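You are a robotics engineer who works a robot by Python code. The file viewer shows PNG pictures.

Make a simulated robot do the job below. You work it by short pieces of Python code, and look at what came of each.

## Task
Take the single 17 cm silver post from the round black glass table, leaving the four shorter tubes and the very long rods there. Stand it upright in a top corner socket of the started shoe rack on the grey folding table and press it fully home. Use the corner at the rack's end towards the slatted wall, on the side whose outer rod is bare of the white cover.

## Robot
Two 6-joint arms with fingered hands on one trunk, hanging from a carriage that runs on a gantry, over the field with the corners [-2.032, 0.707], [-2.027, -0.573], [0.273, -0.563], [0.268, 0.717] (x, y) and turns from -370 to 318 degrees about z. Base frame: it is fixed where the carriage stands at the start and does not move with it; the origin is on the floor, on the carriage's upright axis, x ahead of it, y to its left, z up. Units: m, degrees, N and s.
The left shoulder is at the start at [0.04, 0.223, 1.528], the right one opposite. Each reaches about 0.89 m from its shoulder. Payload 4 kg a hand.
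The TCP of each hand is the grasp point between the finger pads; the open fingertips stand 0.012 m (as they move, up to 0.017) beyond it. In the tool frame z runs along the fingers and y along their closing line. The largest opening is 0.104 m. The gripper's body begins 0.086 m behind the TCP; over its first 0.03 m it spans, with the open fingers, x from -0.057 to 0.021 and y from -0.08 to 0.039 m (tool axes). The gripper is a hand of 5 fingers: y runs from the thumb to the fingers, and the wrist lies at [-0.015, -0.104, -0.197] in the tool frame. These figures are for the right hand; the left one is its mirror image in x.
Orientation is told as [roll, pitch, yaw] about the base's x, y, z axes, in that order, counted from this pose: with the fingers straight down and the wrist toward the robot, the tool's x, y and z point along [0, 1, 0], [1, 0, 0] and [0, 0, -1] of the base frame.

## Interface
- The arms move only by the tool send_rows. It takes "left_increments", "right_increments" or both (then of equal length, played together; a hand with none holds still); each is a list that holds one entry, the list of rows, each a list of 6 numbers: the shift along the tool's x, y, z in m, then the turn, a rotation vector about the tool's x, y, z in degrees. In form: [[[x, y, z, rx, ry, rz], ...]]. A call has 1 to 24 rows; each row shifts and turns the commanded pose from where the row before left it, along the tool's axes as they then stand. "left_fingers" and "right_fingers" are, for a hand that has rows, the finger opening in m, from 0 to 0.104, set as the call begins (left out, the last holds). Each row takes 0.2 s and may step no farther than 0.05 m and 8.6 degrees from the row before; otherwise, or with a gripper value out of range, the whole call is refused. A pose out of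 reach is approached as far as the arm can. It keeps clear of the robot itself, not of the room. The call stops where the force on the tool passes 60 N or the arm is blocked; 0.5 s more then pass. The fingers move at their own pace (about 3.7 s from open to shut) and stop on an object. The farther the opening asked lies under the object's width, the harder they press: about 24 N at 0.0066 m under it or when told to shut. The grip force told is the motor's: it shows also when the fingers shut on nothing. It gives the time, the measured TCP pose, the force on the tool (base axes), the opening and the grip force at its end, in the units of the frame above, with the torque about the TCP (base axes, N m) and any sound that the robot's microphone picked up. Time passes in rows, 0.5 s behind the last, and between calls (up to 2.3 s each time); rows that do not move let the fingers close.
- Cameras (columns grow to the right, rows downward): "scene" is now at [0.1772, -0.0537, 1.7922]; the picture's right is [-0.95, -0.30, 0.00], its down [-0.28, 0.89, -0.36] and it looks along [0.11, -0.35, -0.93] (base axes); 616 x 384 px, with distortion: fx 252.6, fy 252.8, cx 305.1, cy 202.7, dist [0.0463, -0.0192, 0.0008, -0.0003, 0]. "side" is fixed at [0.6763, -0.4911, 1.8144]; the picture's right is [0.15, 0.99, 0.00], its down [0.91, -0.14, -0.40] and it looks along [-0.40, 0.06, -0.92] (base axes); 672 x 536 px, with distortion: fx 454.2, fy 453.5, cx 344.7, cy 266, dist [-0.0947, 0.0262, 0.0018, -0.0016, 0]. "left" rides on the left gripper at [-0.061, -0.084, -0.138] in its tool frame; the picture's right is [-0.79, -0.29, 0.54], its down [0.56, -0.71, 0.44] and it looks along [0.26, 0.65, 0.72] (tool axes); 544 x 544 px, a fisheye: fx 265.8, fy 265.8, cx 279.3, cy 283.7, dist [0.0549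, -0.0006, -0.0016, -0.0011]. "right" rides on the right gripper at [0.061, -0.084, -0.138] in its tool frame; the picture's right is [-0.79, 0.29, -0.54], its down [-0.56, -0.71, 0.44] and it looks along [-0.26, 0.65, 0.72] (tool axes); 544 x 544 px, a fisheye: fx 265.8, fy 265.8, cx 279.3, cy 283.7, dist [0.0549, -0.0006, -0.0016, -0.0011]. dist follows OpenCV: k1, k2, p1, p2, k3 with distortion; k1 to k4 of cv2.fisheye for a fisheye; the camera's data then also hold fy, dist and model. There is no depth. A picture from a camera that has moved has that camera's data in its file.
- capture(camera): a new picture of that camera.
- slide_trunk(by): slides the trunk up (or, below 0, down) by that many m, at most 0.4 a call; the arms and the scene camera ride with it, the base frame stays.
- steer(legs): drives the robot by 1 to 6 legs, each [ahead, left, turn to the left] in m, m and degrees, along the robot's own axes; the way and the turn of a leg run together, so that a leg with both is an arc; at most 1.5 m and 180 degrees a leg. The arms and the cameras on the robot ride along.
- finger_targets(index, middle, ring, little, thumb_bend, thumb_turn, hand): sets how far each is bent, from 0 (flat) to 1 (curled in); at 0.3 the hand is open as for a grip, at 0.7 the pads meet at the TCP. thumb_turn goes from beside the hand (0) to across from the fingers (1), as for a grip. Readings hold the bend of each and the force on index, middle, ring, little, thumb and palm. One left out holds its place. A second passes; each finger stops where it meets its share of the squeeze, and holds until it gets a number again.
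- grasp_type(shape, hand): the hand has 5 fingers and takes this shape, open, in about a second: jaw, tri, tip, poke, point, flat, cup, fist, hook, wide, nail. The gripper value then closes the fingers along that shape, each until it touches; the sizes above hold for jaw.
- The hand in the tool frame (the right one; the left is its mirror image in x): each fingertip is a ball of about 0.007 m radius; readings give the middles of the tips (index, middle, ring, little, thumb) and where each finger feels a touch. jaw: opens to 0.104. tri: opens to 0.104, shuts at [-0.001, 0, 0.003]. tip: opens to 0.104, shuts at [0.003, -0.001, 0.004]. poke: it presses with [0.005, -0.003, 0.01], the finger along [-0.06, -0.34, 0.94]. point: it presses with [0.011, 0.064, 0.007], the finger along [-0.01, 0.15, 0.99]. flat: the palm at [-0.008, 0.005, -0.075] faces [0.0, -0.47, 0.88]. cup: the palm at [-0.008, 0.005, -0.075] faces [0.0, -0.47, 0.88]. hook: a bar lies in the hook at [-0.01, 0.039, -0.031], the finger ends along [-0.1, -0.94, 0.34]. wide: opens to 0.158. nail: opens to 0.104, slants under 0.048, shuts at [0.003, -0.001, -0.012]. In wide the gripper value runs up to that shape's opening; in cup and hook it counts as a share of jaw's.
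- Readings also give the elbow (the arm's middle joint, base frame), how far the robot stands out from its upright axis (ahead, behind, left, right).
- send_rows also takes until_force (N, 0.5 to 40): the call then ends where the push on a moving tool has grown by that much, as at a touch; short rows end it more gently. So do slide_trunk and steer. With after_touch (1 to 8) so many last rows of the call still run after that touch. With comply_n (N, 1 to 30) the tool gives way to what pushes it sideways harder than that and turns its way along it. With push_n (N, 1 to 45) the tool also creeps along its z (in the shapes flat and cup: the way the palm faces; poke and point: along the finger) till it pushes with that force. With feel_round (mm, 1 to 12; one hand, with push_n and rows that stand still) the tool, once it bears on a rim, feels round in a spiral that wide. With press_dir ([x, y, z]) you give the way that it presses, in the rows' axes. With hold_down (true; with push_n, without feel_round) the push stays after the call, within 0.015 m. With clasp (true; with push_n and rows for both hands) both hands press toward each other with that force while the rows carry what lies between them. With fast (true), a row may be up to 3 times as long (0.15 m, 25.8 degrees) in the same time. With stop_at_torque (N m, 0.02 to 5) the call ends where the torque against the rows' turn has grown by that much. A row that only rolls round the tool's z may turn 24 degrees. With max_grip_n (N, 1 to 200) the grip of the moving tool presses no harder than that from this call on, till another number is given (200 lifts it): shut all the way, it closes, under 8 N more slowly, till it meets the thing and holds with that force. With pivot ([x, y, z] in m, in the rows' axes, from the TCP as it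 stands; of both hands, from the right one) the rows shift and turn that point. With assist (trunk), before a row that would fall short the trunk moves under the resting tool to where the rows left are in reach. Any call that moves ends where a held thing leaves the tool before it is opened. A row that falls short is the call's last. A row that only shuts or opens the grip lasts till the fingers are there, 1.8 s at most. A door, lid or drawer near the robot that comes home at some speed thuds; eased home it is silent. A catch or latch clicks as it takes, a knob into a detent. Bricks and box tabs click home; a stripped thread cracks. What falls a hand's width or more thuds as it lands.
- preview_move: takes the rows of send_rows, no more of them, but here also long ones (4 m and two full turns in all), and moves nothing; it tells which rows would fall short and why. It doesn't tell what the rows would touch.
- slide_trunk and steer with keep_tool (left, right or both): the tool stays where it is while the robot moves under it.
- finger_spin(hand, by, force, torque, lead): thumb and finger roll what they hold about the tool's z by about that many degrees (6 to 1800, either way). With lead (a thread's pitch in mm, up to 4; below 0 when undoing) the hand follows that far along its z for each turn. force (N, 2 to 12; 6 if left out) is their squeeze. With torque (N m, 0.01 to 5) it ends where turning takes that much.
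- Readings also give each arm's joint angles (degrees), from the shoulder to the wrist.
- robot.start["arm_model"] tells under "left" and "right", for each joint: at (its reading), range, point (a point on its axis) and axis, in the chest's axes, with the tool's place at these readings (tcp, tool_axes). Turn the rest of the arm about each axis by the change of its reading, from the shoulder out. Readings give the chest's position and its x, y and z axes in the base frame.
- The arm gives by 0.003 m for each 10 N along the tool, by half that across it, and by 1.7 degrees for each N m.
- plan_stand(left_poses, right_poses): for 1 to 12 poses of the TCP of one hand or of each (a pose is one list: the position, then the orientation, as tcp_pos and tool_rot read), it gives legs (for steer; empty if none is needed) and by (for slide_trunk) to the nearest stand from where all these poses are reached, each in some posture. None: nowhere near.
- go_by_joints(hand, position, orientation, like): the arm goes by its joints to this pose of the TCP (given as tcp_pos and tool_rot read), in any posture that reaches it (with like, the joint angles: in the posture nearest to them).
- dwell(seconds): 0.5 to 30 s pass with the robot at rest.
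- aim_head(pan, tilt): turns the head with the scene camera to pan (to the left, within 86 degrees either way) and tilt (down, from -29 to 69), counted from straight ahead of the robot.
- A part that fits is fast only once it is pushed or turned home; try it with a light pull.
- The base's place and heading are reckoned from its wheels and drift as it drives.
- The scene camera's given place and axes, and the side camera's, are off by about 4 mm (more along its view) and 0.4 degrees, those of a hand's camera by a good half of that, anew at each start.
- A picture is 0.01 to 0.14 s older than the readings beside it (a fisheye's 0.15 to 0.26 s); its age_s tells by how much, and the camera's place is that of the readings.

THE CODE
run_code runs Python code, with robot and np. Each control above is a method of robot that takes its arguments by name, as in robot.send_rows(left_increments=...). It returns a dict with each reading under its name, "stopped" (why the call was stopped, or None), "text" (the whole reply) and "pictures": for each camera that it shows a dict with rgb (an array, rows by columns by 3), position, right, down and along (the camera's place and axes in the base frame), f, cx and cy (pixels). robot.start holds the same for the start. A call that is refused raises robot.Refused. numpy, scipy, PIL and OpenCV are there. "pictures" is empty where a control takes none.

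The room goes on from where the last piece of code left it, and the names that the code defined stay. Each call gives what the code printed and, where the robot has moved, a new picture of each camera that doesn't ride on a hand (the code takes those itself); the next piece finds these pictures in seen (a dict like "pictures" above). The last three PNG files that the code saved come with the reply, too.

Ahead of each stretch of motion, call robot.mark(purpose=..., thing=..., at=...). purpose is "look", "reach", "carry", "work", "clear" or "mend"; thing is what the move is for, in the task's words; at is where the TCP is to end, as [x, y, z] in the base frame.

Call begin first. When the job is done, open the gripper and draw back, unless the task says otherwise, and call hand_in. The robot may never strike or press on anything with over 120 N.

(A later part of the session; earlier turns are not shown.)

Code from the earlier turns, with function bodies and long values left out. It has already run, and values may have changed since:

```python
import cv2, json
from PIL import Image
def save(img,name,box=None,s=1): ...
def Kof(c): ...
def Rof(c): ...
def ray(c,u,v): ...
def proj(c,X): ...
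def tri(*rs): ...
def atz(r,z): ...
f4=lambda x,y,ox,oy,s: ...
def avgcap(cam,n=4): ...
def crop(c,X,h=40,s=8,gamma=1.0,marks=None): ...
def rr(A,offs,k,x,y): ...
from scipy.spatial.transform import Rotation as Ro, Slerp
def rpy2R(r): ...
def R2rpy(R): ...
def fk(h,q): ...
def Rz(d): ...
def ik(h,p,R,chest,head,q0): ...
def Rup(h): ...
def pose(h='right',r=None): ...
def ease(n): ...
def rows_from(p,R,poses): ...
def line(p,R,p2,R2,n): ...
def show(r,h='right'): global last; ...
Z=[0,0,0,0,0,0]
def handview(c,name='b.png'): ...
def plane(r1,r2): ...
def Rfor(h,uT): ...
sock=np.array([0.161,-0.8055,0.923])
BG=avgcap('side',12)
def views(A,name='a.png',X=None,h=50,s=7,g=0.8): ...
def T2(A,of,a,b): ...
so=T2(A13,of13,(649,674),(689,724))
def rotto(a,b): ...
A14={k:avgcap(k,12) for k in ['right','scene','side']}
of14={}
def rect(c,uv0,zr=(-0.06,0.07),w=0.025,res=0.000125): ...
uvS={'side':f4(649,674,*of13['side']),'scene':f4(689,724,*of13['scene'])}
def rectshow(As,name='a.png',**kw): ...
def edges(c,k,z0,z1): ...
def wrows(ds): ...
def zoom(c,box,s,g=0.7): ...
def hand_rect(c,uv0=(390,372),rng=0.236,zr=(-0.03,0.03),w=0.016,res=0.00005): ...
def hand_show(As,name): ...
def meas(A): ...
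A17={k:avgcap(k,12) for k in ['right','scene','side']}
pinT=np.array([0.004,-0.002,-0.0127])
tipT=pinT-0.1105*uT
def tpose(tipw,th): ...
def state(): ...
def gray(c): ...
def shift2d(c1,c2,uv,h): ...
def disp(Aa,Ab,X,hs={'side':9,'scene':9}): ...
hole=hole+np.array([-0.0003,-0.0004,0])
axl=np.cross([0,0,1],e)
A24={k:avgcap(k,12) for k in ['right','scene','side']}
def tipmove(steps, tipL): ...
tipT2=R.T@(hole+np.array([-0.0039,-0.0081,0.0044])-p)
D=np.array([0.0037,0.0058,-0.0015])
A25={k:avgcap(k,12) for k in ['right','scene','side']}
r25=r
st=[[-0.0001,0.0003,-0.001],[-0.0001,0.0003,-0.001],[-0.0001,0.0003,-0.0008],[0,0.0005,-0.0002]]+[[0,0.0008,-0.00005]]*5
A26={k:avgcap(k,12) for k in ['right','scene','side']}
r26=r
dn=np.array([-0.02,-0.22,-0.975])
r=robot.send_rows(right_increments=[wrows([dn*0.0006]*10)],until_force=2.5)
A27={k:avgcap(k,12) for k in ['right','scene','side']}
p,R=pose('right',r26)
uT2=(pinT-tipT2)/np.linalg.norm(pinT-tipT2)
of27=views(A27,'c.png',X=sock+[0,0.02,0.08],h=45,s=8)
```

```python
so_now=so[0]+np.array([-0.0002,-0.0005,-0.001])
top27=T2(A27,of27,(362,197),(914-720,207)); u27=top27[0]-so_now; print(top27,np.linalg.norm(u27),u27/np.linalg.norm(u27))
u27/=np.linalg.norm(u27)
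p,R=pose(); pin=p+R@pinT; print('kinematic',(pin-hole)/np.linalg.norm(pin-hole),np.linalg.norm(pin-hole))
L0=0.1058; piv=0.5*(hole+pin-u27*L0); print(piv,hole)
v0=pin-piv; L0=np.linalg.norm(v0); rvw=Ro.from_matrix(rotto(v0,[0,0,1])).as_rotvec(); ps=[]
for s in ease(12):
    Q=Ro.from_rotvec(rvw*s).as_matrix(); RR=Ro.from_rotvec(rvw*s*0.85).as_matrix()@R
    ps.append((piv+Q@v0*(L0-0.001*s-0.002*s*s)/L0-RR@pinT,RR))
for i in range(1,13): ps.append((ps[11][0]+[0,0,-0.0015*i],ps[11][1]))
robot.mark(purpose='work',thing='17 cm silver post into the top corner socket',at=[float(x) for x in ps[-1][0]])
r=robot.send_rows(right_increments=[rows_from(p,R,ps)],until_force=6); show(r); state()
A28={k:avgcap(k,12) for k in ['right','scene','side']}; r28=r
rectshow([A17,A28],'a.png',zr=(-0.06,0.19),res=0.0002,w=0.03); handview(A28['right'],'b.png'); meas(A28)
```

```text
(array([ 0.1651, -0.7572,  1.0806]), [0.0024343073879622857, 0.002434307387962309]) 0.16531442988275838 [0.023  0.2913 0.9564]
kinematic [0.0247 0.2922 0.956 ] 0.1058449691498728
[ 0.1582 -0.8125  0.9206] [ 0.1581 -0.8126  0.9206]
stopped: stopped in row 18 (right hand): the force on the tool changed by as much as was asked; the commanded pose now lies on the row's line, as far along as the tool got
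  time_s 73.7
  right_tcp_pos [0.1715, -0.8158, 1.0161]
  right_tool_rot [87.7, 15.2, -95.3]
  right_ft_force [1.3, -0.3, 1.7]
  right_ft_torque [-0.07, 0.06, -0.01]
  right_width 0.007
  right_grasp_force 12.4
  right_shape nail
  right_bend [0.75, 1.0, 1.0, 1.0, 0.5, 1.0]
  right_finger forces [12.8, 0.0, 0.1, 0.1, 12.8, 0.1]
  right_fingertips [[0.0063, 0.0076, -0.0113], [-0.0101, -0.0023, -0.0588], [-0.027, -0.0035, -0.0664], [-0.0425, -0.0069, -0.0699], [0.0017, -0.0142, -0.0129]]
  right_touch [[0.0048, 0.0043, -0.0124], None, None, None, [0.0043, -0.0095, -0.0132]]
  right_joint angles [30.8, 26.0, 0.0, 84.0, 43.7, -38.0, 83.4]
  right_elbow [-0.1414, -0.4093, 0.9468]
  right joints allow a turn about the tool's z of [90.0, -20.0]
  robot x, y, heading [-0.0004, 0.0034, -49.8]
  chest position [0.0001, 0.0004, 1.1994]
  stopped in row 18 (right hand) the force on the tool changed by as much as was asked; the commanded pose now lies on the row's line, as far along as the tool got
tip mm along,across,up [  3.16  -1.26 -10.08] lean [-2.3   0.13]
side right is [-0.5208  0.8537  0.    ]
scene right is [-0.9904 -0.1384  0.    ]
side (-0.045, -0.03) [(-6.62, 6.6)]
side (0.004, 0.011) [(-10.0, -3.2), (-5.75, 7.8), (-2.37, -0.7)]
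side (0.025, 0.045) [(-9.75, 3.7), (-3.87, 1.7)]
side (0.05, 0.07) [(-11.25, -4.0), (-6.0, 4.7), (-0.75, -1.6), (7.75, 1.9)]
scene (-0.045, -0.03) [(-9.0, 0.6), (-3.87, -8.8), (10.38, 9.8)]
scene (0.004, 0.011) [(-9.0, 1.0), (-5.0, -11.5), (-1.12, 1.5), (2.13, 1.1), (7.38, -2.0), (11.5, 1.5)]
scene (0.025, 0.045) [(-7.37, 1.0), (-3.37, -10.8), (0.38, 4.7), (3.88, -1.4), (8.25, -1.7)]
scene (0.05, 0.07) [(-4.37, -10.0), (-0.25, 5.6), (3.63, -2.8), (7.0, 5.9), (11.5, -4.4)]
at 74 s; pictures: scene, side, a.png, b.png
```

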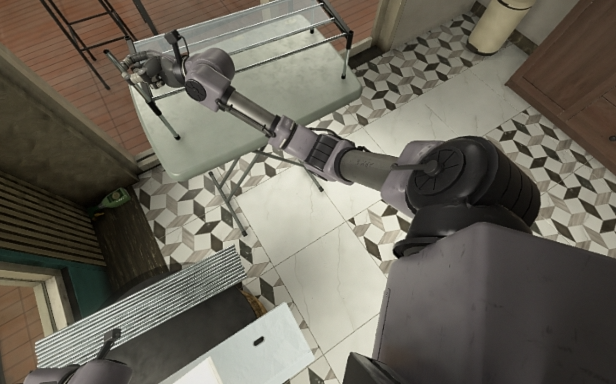

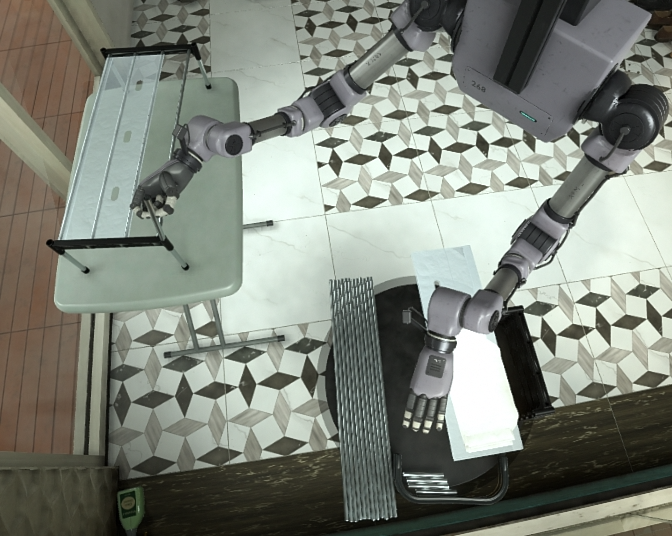

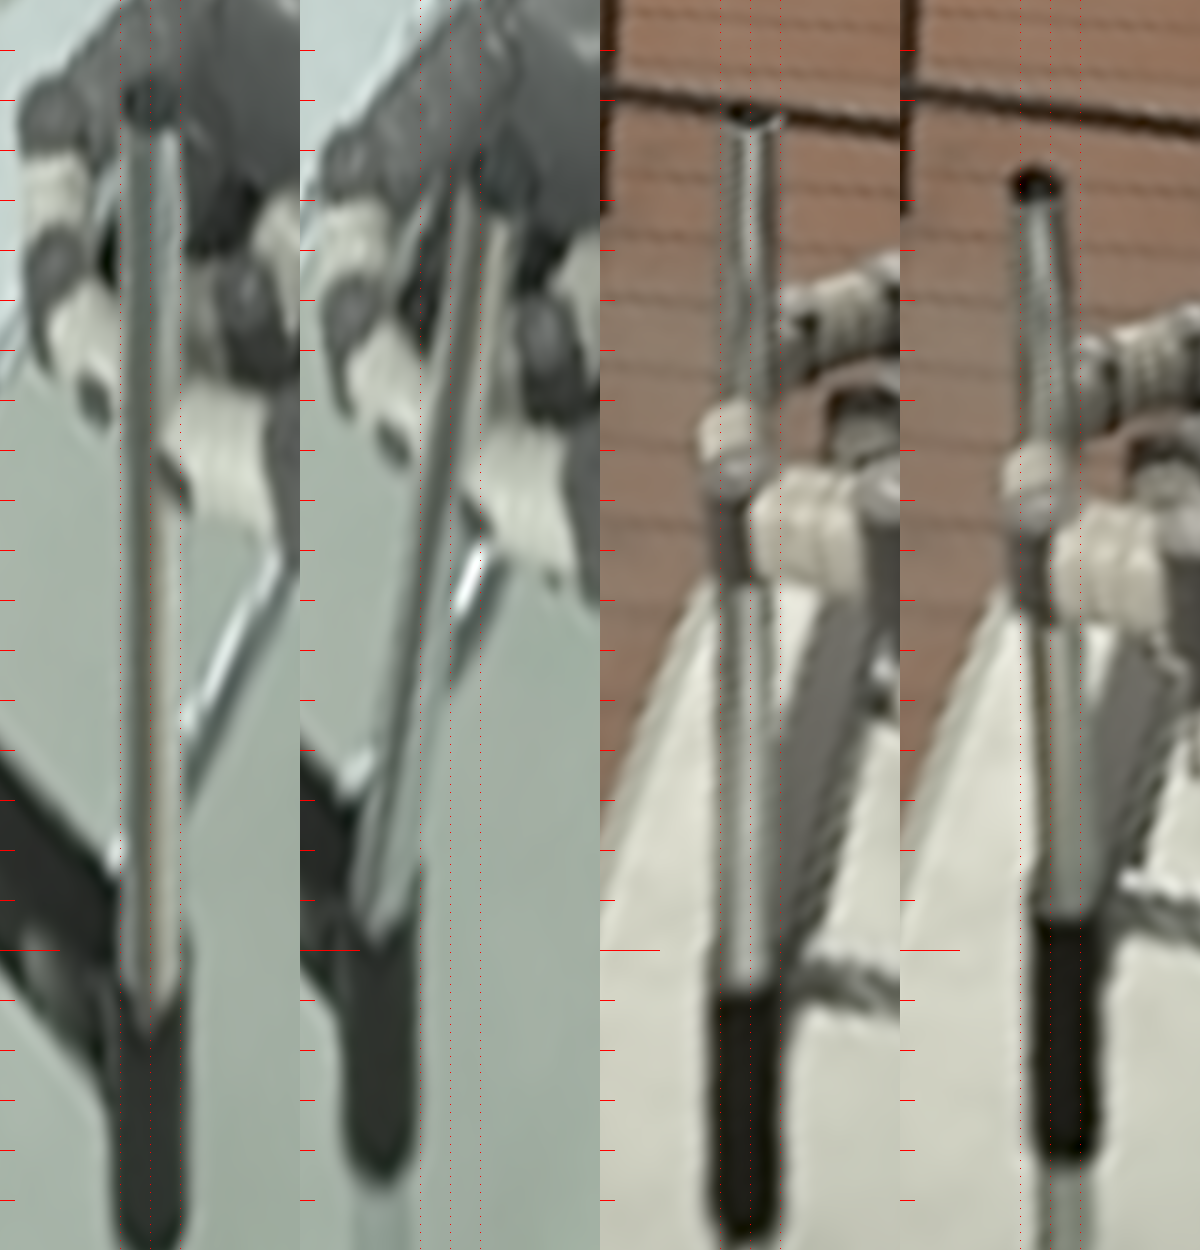

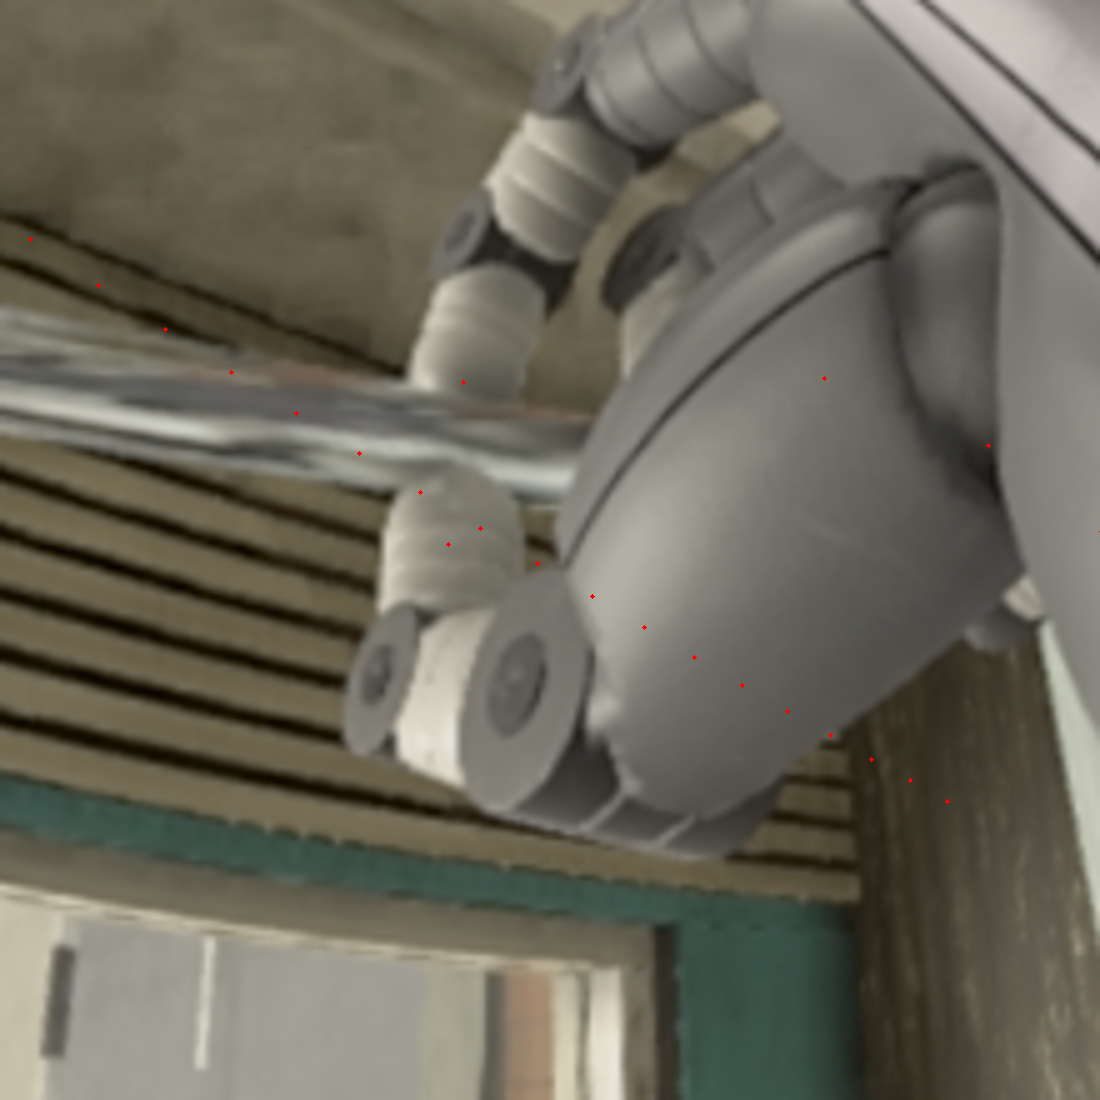

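```python
of28={}
for k,n in (('side','a.png'),('scene','b.png')):
    im,o=crop(A28[k],sock+[0,-0.012,0.035],64,9,0.8); Image.fromarray(im).save(n); of28[k]=o
print(of28)
for nm,uv,h in [('near foot',(192,266),6),('far foot',(92,272),6),('other end near foot',(209,86),5),('other end near socket',(194,45),6),('other end far socket',(103,52),6),('far socket',(56,245),6)]:
    g1=gray(BG); g2=gray(A28['side']); t=g1[uv[1]-h:uv[1]+h+1,uv[0]-h:uv[0]+h+1]; m=cv2.matchTemplate(g2[uv[1]-h-12:uv[1]+h+13,uv[0]-h-12:uv[0]+h+13],t,cv2.TM_CCOEFF_NORMED)
    m2=cv2.resize(m,None,fx=10,fy=10,interpolation=cv2.INTER_CUBIC); j=np.unravel_index(m2.argmax(),m2.shape); print(nm,((j[1]+.5)/10-.5-12,(j[0]+.5)/10-.5-12),m.max())
Image.fromarray(np.hstack([zoom(c,(30,20,260,320),3,0.9) for c in (BG,A28['side'])])).save('c.png')
```

```text
{'side': (95, 166, 9), 'scene': (76, 26, 9)}
near foot (np.float64(-6.65), np.float64(0.34999999999999964)) 0.9519932
far foot (np.float64(-6.05), np.float64(-2.0500000000000007)) 0.9879311
other end near foot (np.float64(-0.4499999999999993), np.float64(0.15000000000000036)) 0.94572383
other end near socket (np.float64(-0.4499999999999993), np.float64(0.05000000000000071)) 0.95572
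other end far socket (np.float64(-0.25), np.float64(-1.4499999999999993)) 0.94408745
far socket (np.float64(-6.55), np.float64(-2.25)) 0.91430134
at 74 s; pictures: a.png, b.png, c.png
```

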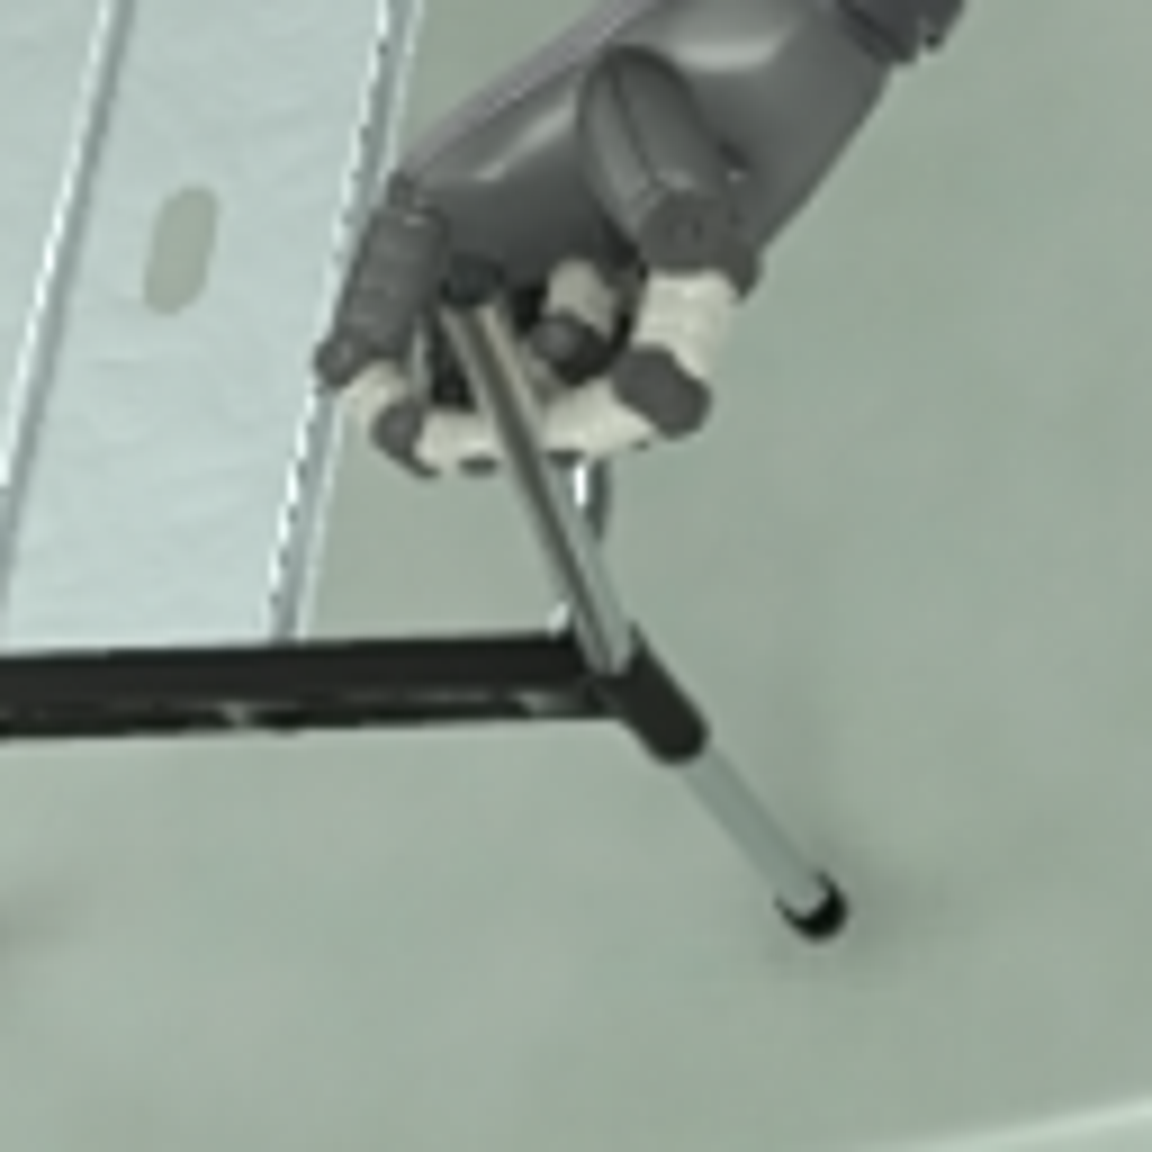

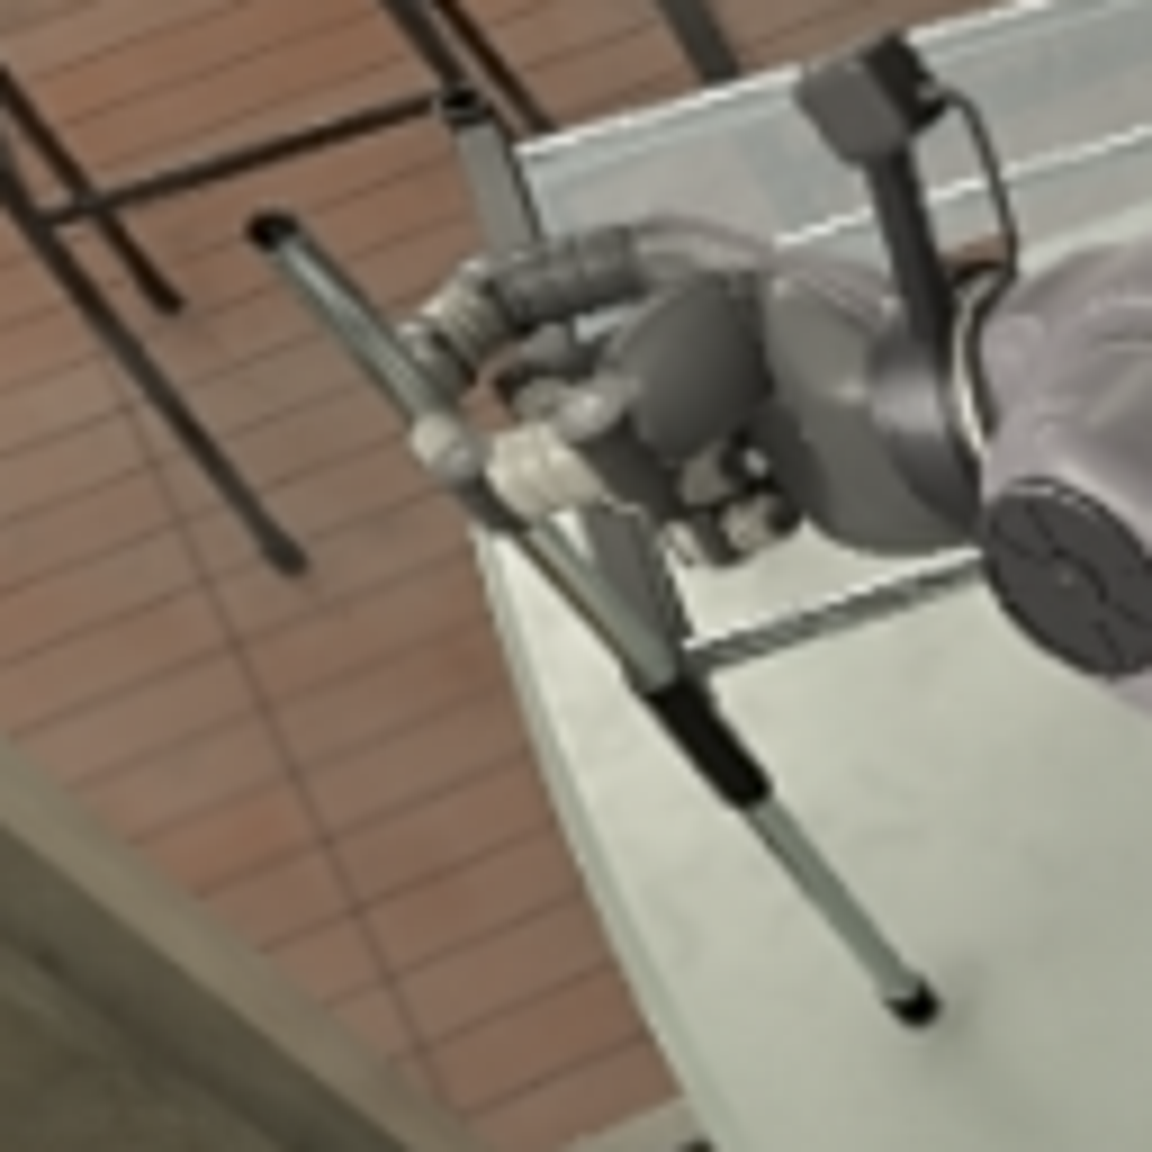

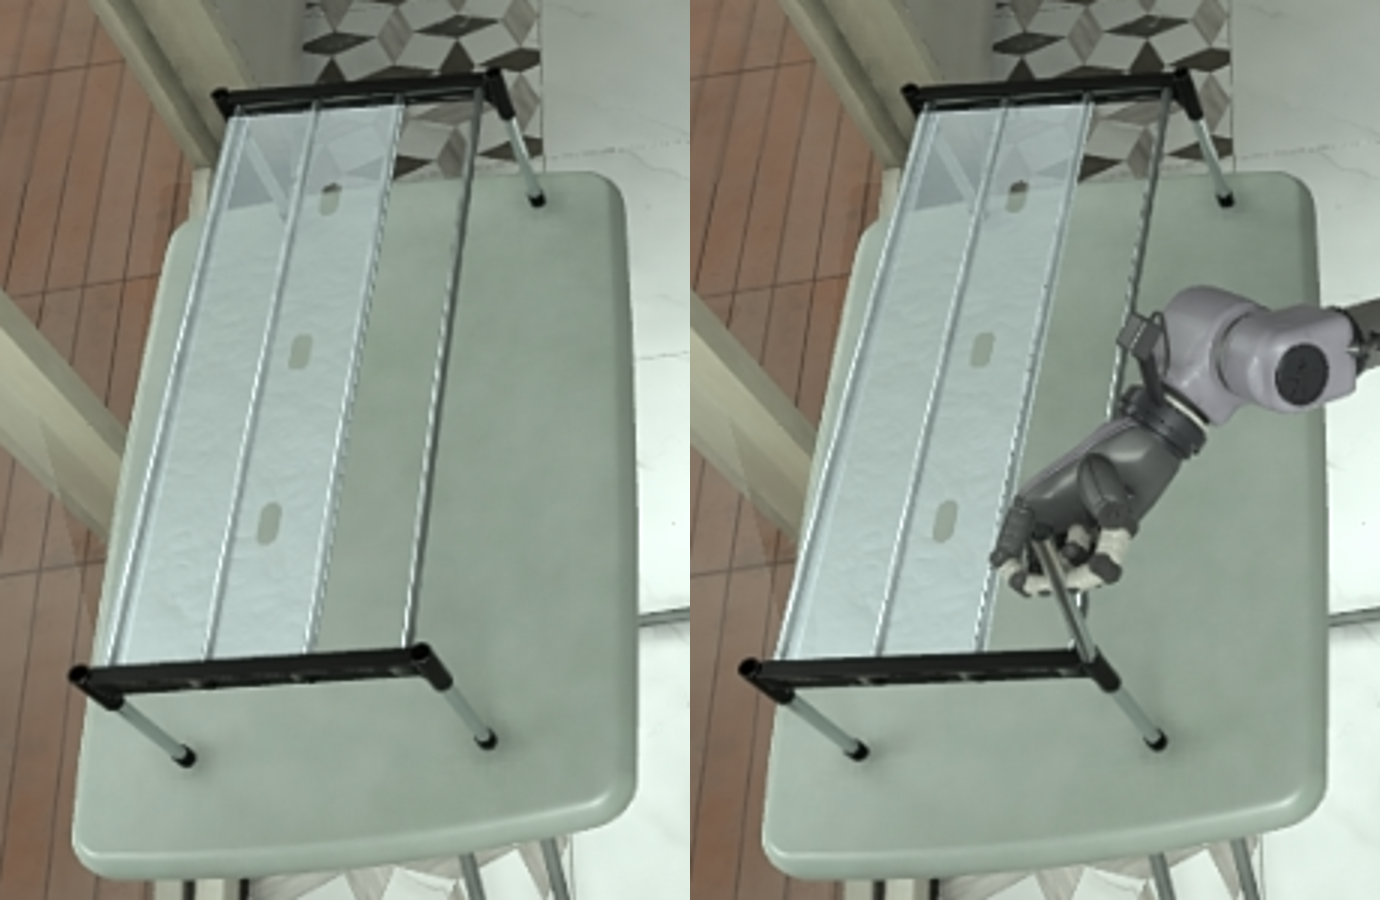

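```python
top28=T2(A28,of28,(468,284),(270,229)); ft28=T2(A28,of28,(815,909),(915,1002)); ft14=T2(A14,of14,(848,932),(936,1040))
print(top28,ft28,ft14,ft28[0]-ft14[0])
so28=so[0]+[0,0,-0.001]+(ft28[0]-ft14[0])*[1,1,0]; u28=top28[0]-so28; print(so28,np.linalg.norm(u28),u28/np.linalg.norm(u28))
def edges2(c,k,z0,z1,lo=-0.03,hi=0.02,th=1.0):
    im,a,z,lat=rect(c,uvS[k],zr=(z0,z1),w=0.04); pr=im.mean(0); g=np.linalg.norm(np.gradient(pr,axis=0),axis=1); sg=np.gradient(pr.mean(1))
    return [(round(float(a[i])*1000,2),round(float(g[i]*np.sign(sg[i])),1)) for i in range(1,len(a)-1) if g[i]>g[i-1] and g[i]>=g[i+1] and g[i]>th and lo<a[i]<hi]
for k in ['side','scene']:
    for zz in [(-0.12,-0.09),(-0.09,-0.06),(-0.033,-0.022)]: print(k,zz,edges2(A28[k],k,*zz))
top14=T2(A14,of14,(362,277),(220,133)); print('top when end was 7.5 mm over the rim',top14)
p,R=pose(); print('pinch',p+R@pinT-hole)
Image.fromarray(np.hstack([zoom(A['right'],(160,250,300,390),4) for A in (A17,A27,A28)])).save('c.png')
```

```text
(array([ 0.1618, -0.7929,  1.0849]), [0.0026393584548747707, 0.0026393584548747174]) (array([ 0.1598, -0.8224,  0.7599]), [0.0018105633813206888, 0.0018105633813204245]) (array([ 0.1619, -0.8046,  0.7602]), [0.0023835774728903857, 0.002383577472890433]) [-0.0021 -0.0177 -0.0003]
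[ 0.1594 -0.8226  0.9225] 0.16515465156107784 [0.0146 0.1797 0.9836]
side (-0.12, -0.09) [(-19.62, -1.5), (-7.75, 1.2)]
side (-0.09, -0.06) [(-19.75, -2.2), (-7.75, 1.8)]
side (-0.033, -0.022) [(-22.0, -8.5), (-6.0, 7.3)]
scene (-0.12, -0.09) [(-2.75, -4.1), (8.63, 4.3)]
scene (-0.09, -0.06) [(-3.0, -5.7), (1.13, 1.4), (8.75, 4.8)]
scene (-0.033, -0.022) [(-4.87, -10.6), (10.75, 11.0), (15.13, -1.1)]
top when end was 7.5 mm over the rim (array([ 0.1605, -0.8042,  1.0995]), [0.002435656889870122, 0.002435656889870158])
pinch [ 0.001  -0.0013  0.1003]
at 74 s; pictures: c.png
```

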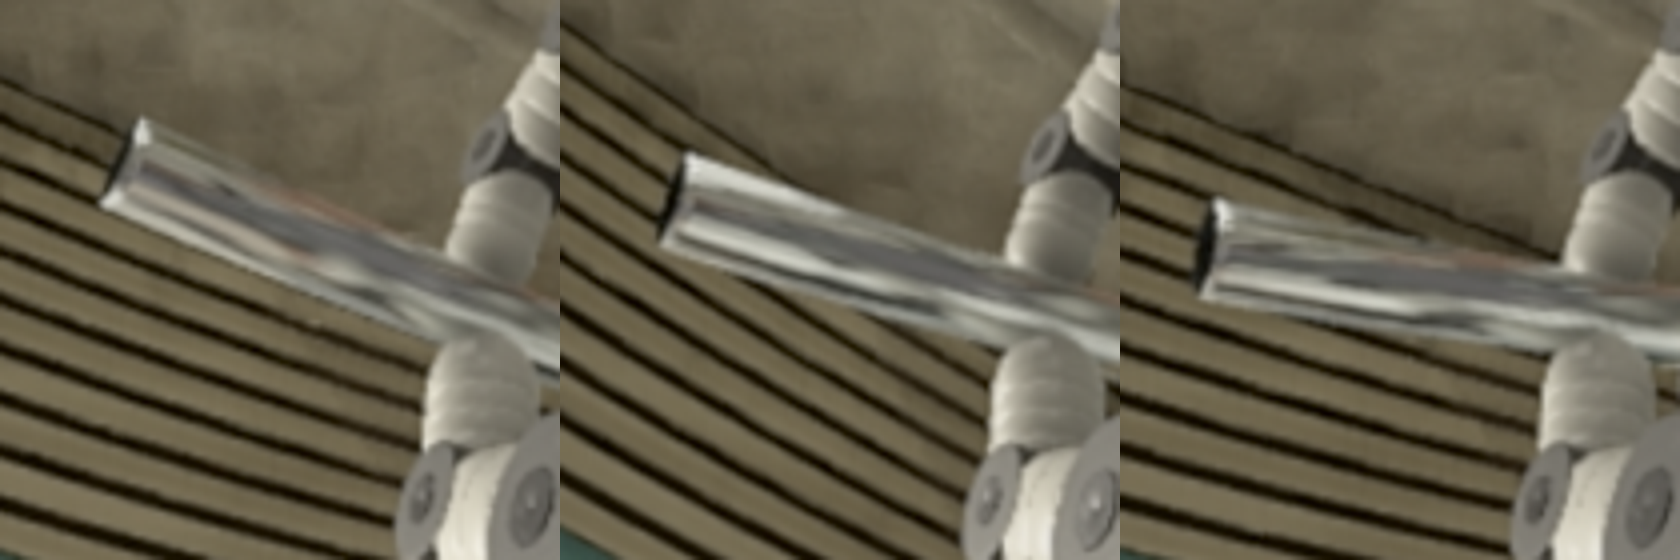

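```python
hole2=hole+np.array([-0.0021,-0.0173,0])
p,R=pose(); pin=p+R@pinT; piv=hole2+[0,0,-0.003]; v0=pin-piv; L0=np.linalg.norm(v0); print(v0/L0,L0)
rvw=Ro.from_matrix(rotto(v0,[0,0,1])).as_rotvec(); ps=[]
for s,dl in [(0,0.0008),(0.03,0.0016),(0.1,0.002),(0.2,0.002),(0.3,0.002),(0.38,0.002),(0.42,0.002)]:
    Q=Ro.from_rotvec(rvw*s).as_matrix(); RR=Ro.from_rotvec(-rvw*s*0.4).as_matrix()@R
    ps.append((piv+Q@v0*(L0+dl)/L0-RR@pinT,RR))
robot.mark(purpose='mend',thing='17 cm silver post upright in the socket',at=[float(x) for x in ps[-1][0]])
r=robot.send_rows(right_increments=[rows_from(p,R,ps)+[Z]*3]); show(r)
A29={k:avgcap(k,12) for k in ['right','scene','side']}; r29=r
def rackshift(Aa,Ab,X):
    return disp0(Aa,Ab,X,{'side':7,'scene':7})
def disp0(Aa,Ab,X,hs):
    J=[];b=[]
    for k in ['side','scene']:
        c=A14[k]; uv=proj(c,X)[0]; s=shift2d(Aa[k],Ab[k],uv,hs[k])
        J.append(np.array([(proj(c,X+d*1e-3)[0]-uv) for d in np.eye(3)]).T); b.append(s)
    x,res,*_=np.linalg.lstsq(np.vstack(J),np.hstack(b),rcond=None); return x,np.sqrt(res)
print('foot',rackshift(A28,A29,ft28[0]),'socket',rackshift(A28,A29,so28+[0,0,-0.045]))
rectshow([A28,A29],'a.png',zr=(-0.06,0.19),res=0.0002,w=0.03); handview(A29['right'],'b.png')
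```

```text
[0.0292 0.1529 0.9878] 0.10460958266525373
stopped: None
  time_s 75.7
  right_tcp_pos [0.1703, -0.8207, 1.0178]
  right_tool_rot [87.7, 14.1, -95.2]
  right_ft_force [0.5, 0.1, -1.3]
  right_mean force [0.34, 0.23, -1.58]
  right_ft_torque [0.01, -0.02, 0.01]
  right_width 0.006
  right_grasp_force 12.4
  right_shape nail
  right_bend [0.75, 1.0, 1.0, 1.0, 0.5, 1.0]
  right_finger forces [11.1, 0.1, 0.1, 0.0, 11.5, 0.1]
  right_fingertips [[0.0063, 0.0076, -0.0113], [-0.0101, -0.0023, -0.0588], [-0.027, -0.0035, -0.0664], [-0.0425, -0.0069, -0.0699], [0.0011, -0.0134, -0.0134]]
  right_touch [[0.0049, 0.0043, -0.011], None, None, None, [0.0027, -0.0091, -0.0129]]
  right_joint angles [31.5, 26.3, 0.0, 82.7, 44.9, -37.2, 81.3]
  right_elbow [-0.1406, -0.4173, 0.9515]
  right joints allow a turn about the tool's z of [90.0, -20.0]
  robot x, y, heading [-0.0004, 0.0034, -49.8]
  chest position [-0.0, 0.0007, 1.1995]
foot (array([-0.8747, -5.0266,  1.6637]), array([0.1113])) socket (array([-1.1468, -5.1298,  1.5151]), array([0.1245]))
side right is [-0.5208  0.8537  0.    ]
scene right is [-0.9904 -0.1383  0.    ]
at 76 s; pictures: scene, side, a.png, b.png
```

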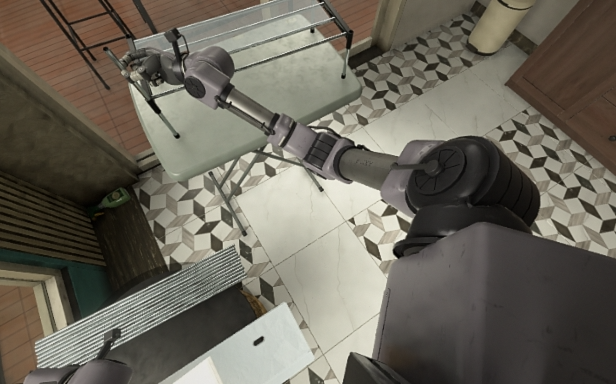

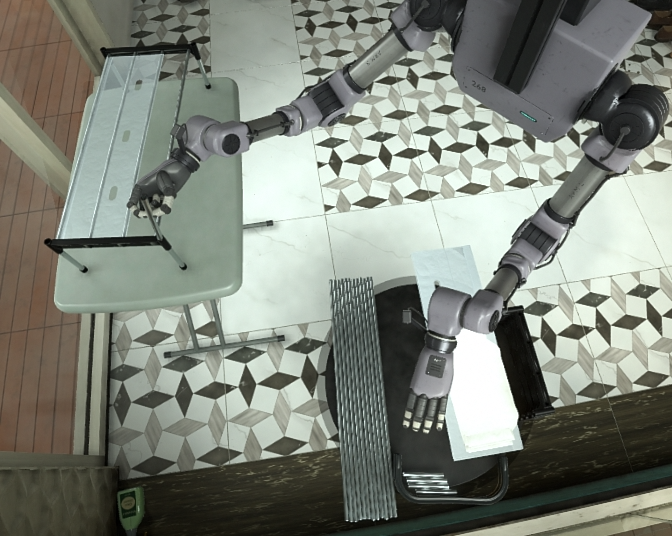

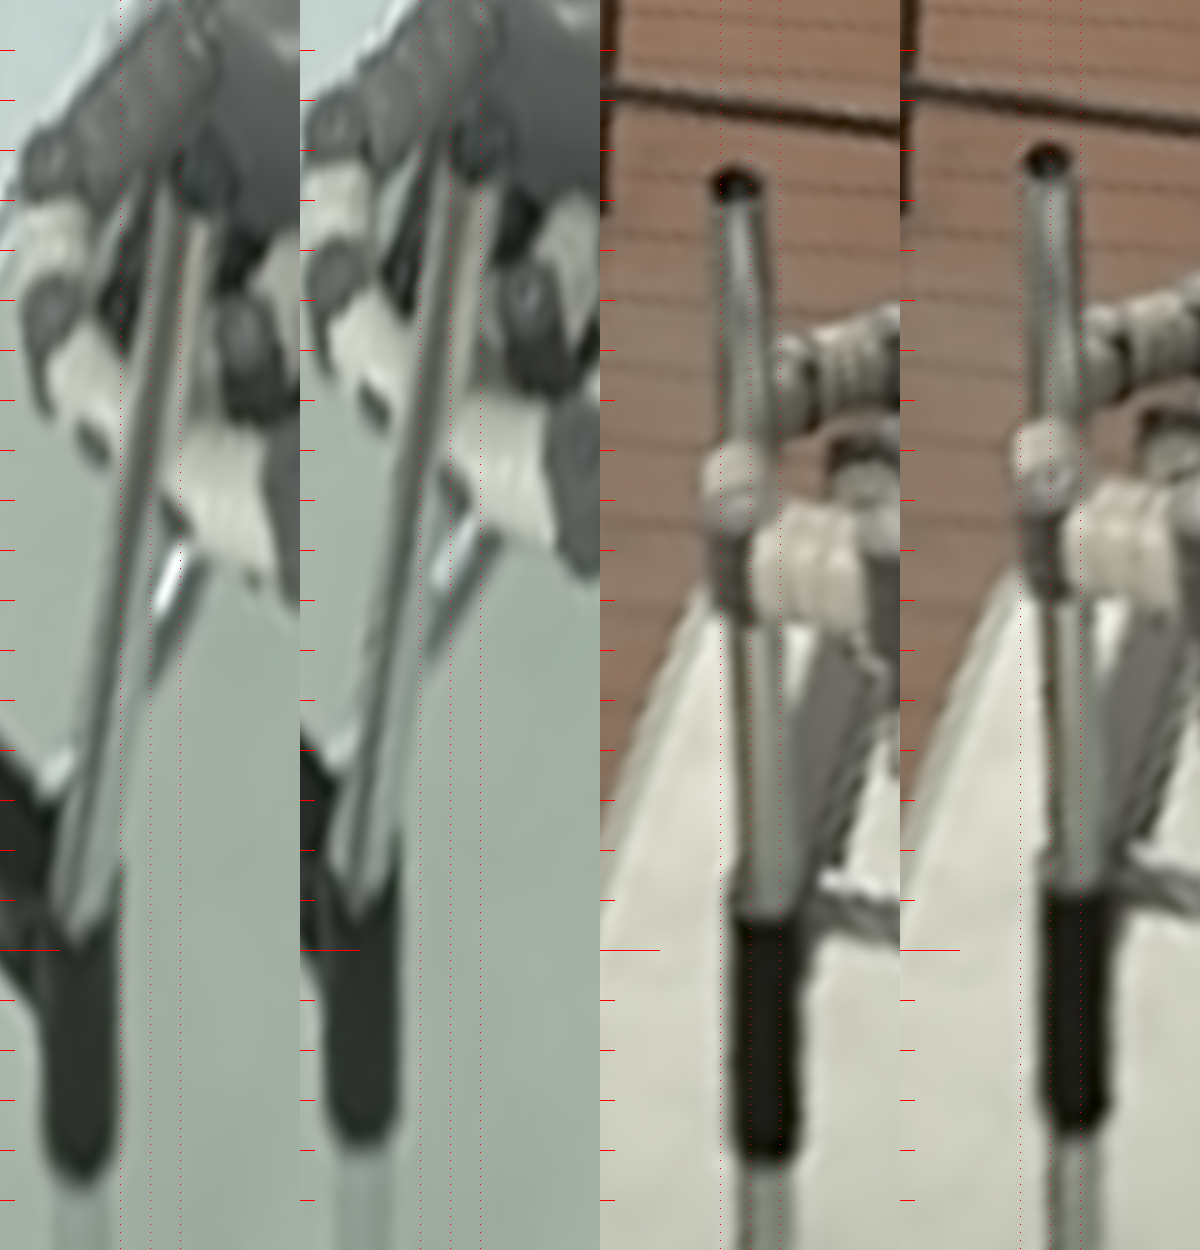

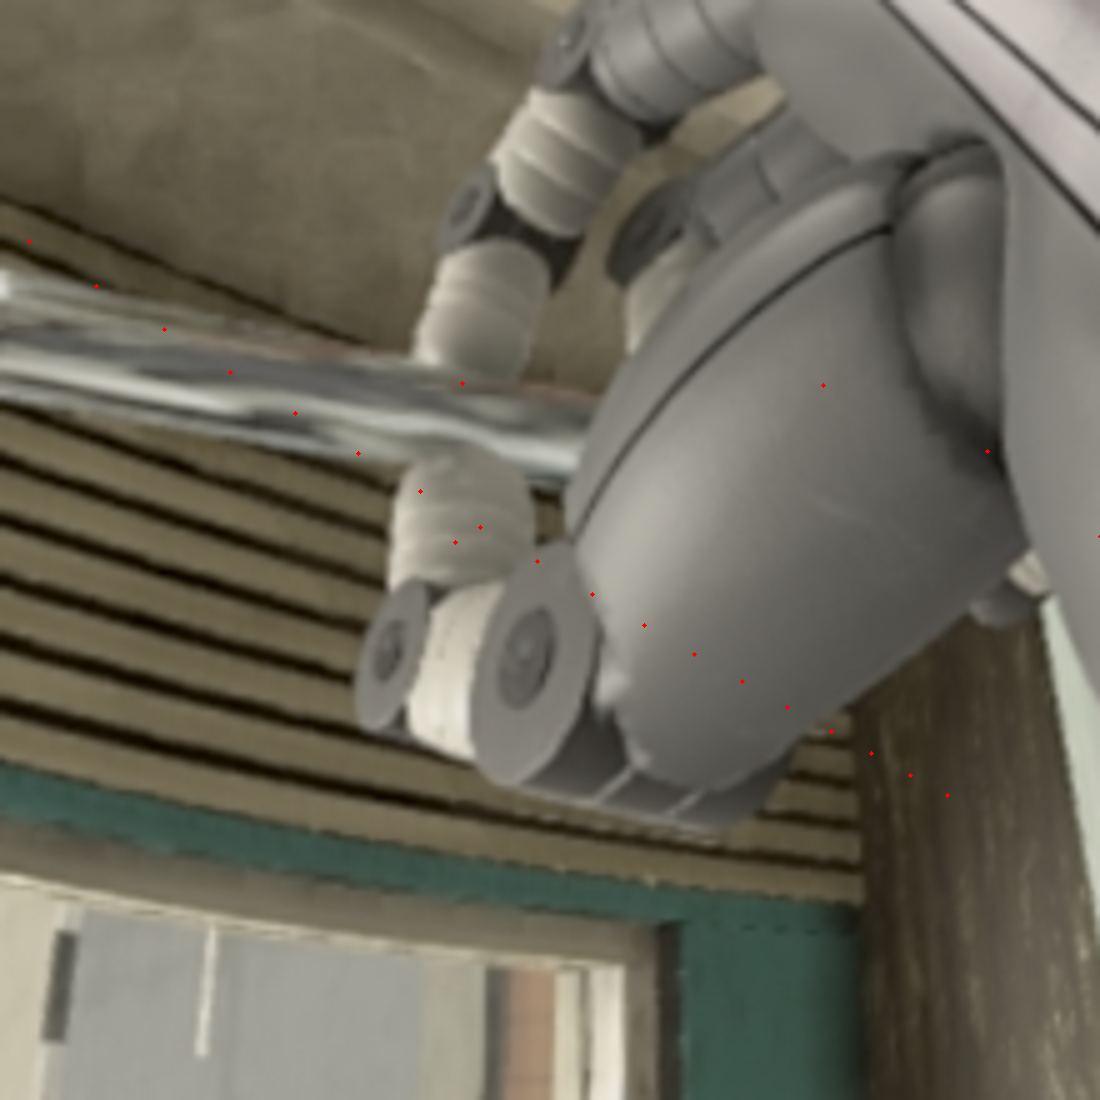

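```python
p,R=pose(); p2=p+np.array([0.003,0.0225,-0.0018])
robot.mark(purpose='mend',thing='shoe rack back to its place',at=[float(x) for x in p2])
ps=[(p+(p2-p)*np.array([s,s,s**4]),R) for s in ease(8)]
r=robot.send_rows(right_increments=[rows_from(p,R,ps)]); print(r['stopped'],r['right_tcp_pos'],r['right_ft_force']); last=r
A30={k:avgcap(k,8) for k in ['right','scene','side']}; r30=r
print('foot vs start',rackshift(A14,A30,ft14[0]))
p,R=pose()
robot.mark(purpose='work',thing='press the 17 cm silver post home',at=[float(x) for x in p+[0,-0.018,-0.016]])
r=robot.send_rows(right_increments=[[Z]*8],push_n=9,press_dir=[float(x) for x in R.T@np.array([0,-0.1,-0.995])],hold_down=True); show(r)
A31={k:avgcap(k,10) for k in ['right','scene','side']}; r31=r
print('foot',rackshift(A30,A31,ft14[0]),'socket',rackshift(A30,A31,so[0]+[0,0,-0.045]))
rectshow([A30,A31],'a.png',zr=(-0.06,0.19),res=0.0002,w=0.04); handview(A31['right'],'b.png')
```

```text
None [0.1725, -0.7982, 1.017] [-0.6, -0.5, -0.4]
foot vs start (array([-0.2118, -2.1354,  0.1394]), array([0.0142]))
stopped: None
  time_s 79.4
  right_tcp_pos [0.1737, -0.8005, 1.0131]
  right_tool_rot [87.7, 13.7, -95.1]
  right_ft_force [0.0, 0.7, 5.5]
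  right_mean force [-0.19, 0.78, 5.17]
  right_still pressing with 9
  right_ft_torque [-0.03, 0.07, -0.02]
  right_width 0.0065
  right_grasp_force 12.6
  right_shape nail
  right_bend [0.75, 1.0, 1.0, 1.0, 0.5, 1.0]
  right_finger forces [11.5, 0.0, 0.0, 0.0, 10.7, 0.0]
  right_fingertips [[0.0063, 0.0076, -0.0113], [-0.0101, -0.0023, -0.0588], [-0.027, -0.0035, -0.0664], [-0.0425, -0.0069, -0.0699], [0.0003, -0.0135, -0.0132]]
  right_touch [[0.0056, 0.0038, -0.0124], None, None, None, [0.0016, -0.008, -0.0127]]
  right_joint angles [28.0, 25.3, 0.0, 87.2, 41.4, -36.7, 84.5]
  right_elbow [-0.1451, -0.4024, 0.9372]
  right joints allow a turn about the tool's z of [100.0, -20.0]
  robot x, y, heading [-0.0004, 0.0034, -49.8]
  chest position [0.0002, 0.0002, 1.1994]
foot (array([ 0.0351, -0.9945, -1.6353]), array([0.1227])) socket (array([ 0.296 , -1.0033, -1.082 ]), array([0.001]))
side right is [-0.5208  0.8537  0.    ]
scene right is [-0.9904 -0.1383  0.    ]
at 79 s; pictures: scene, side, a.png, b.png
```

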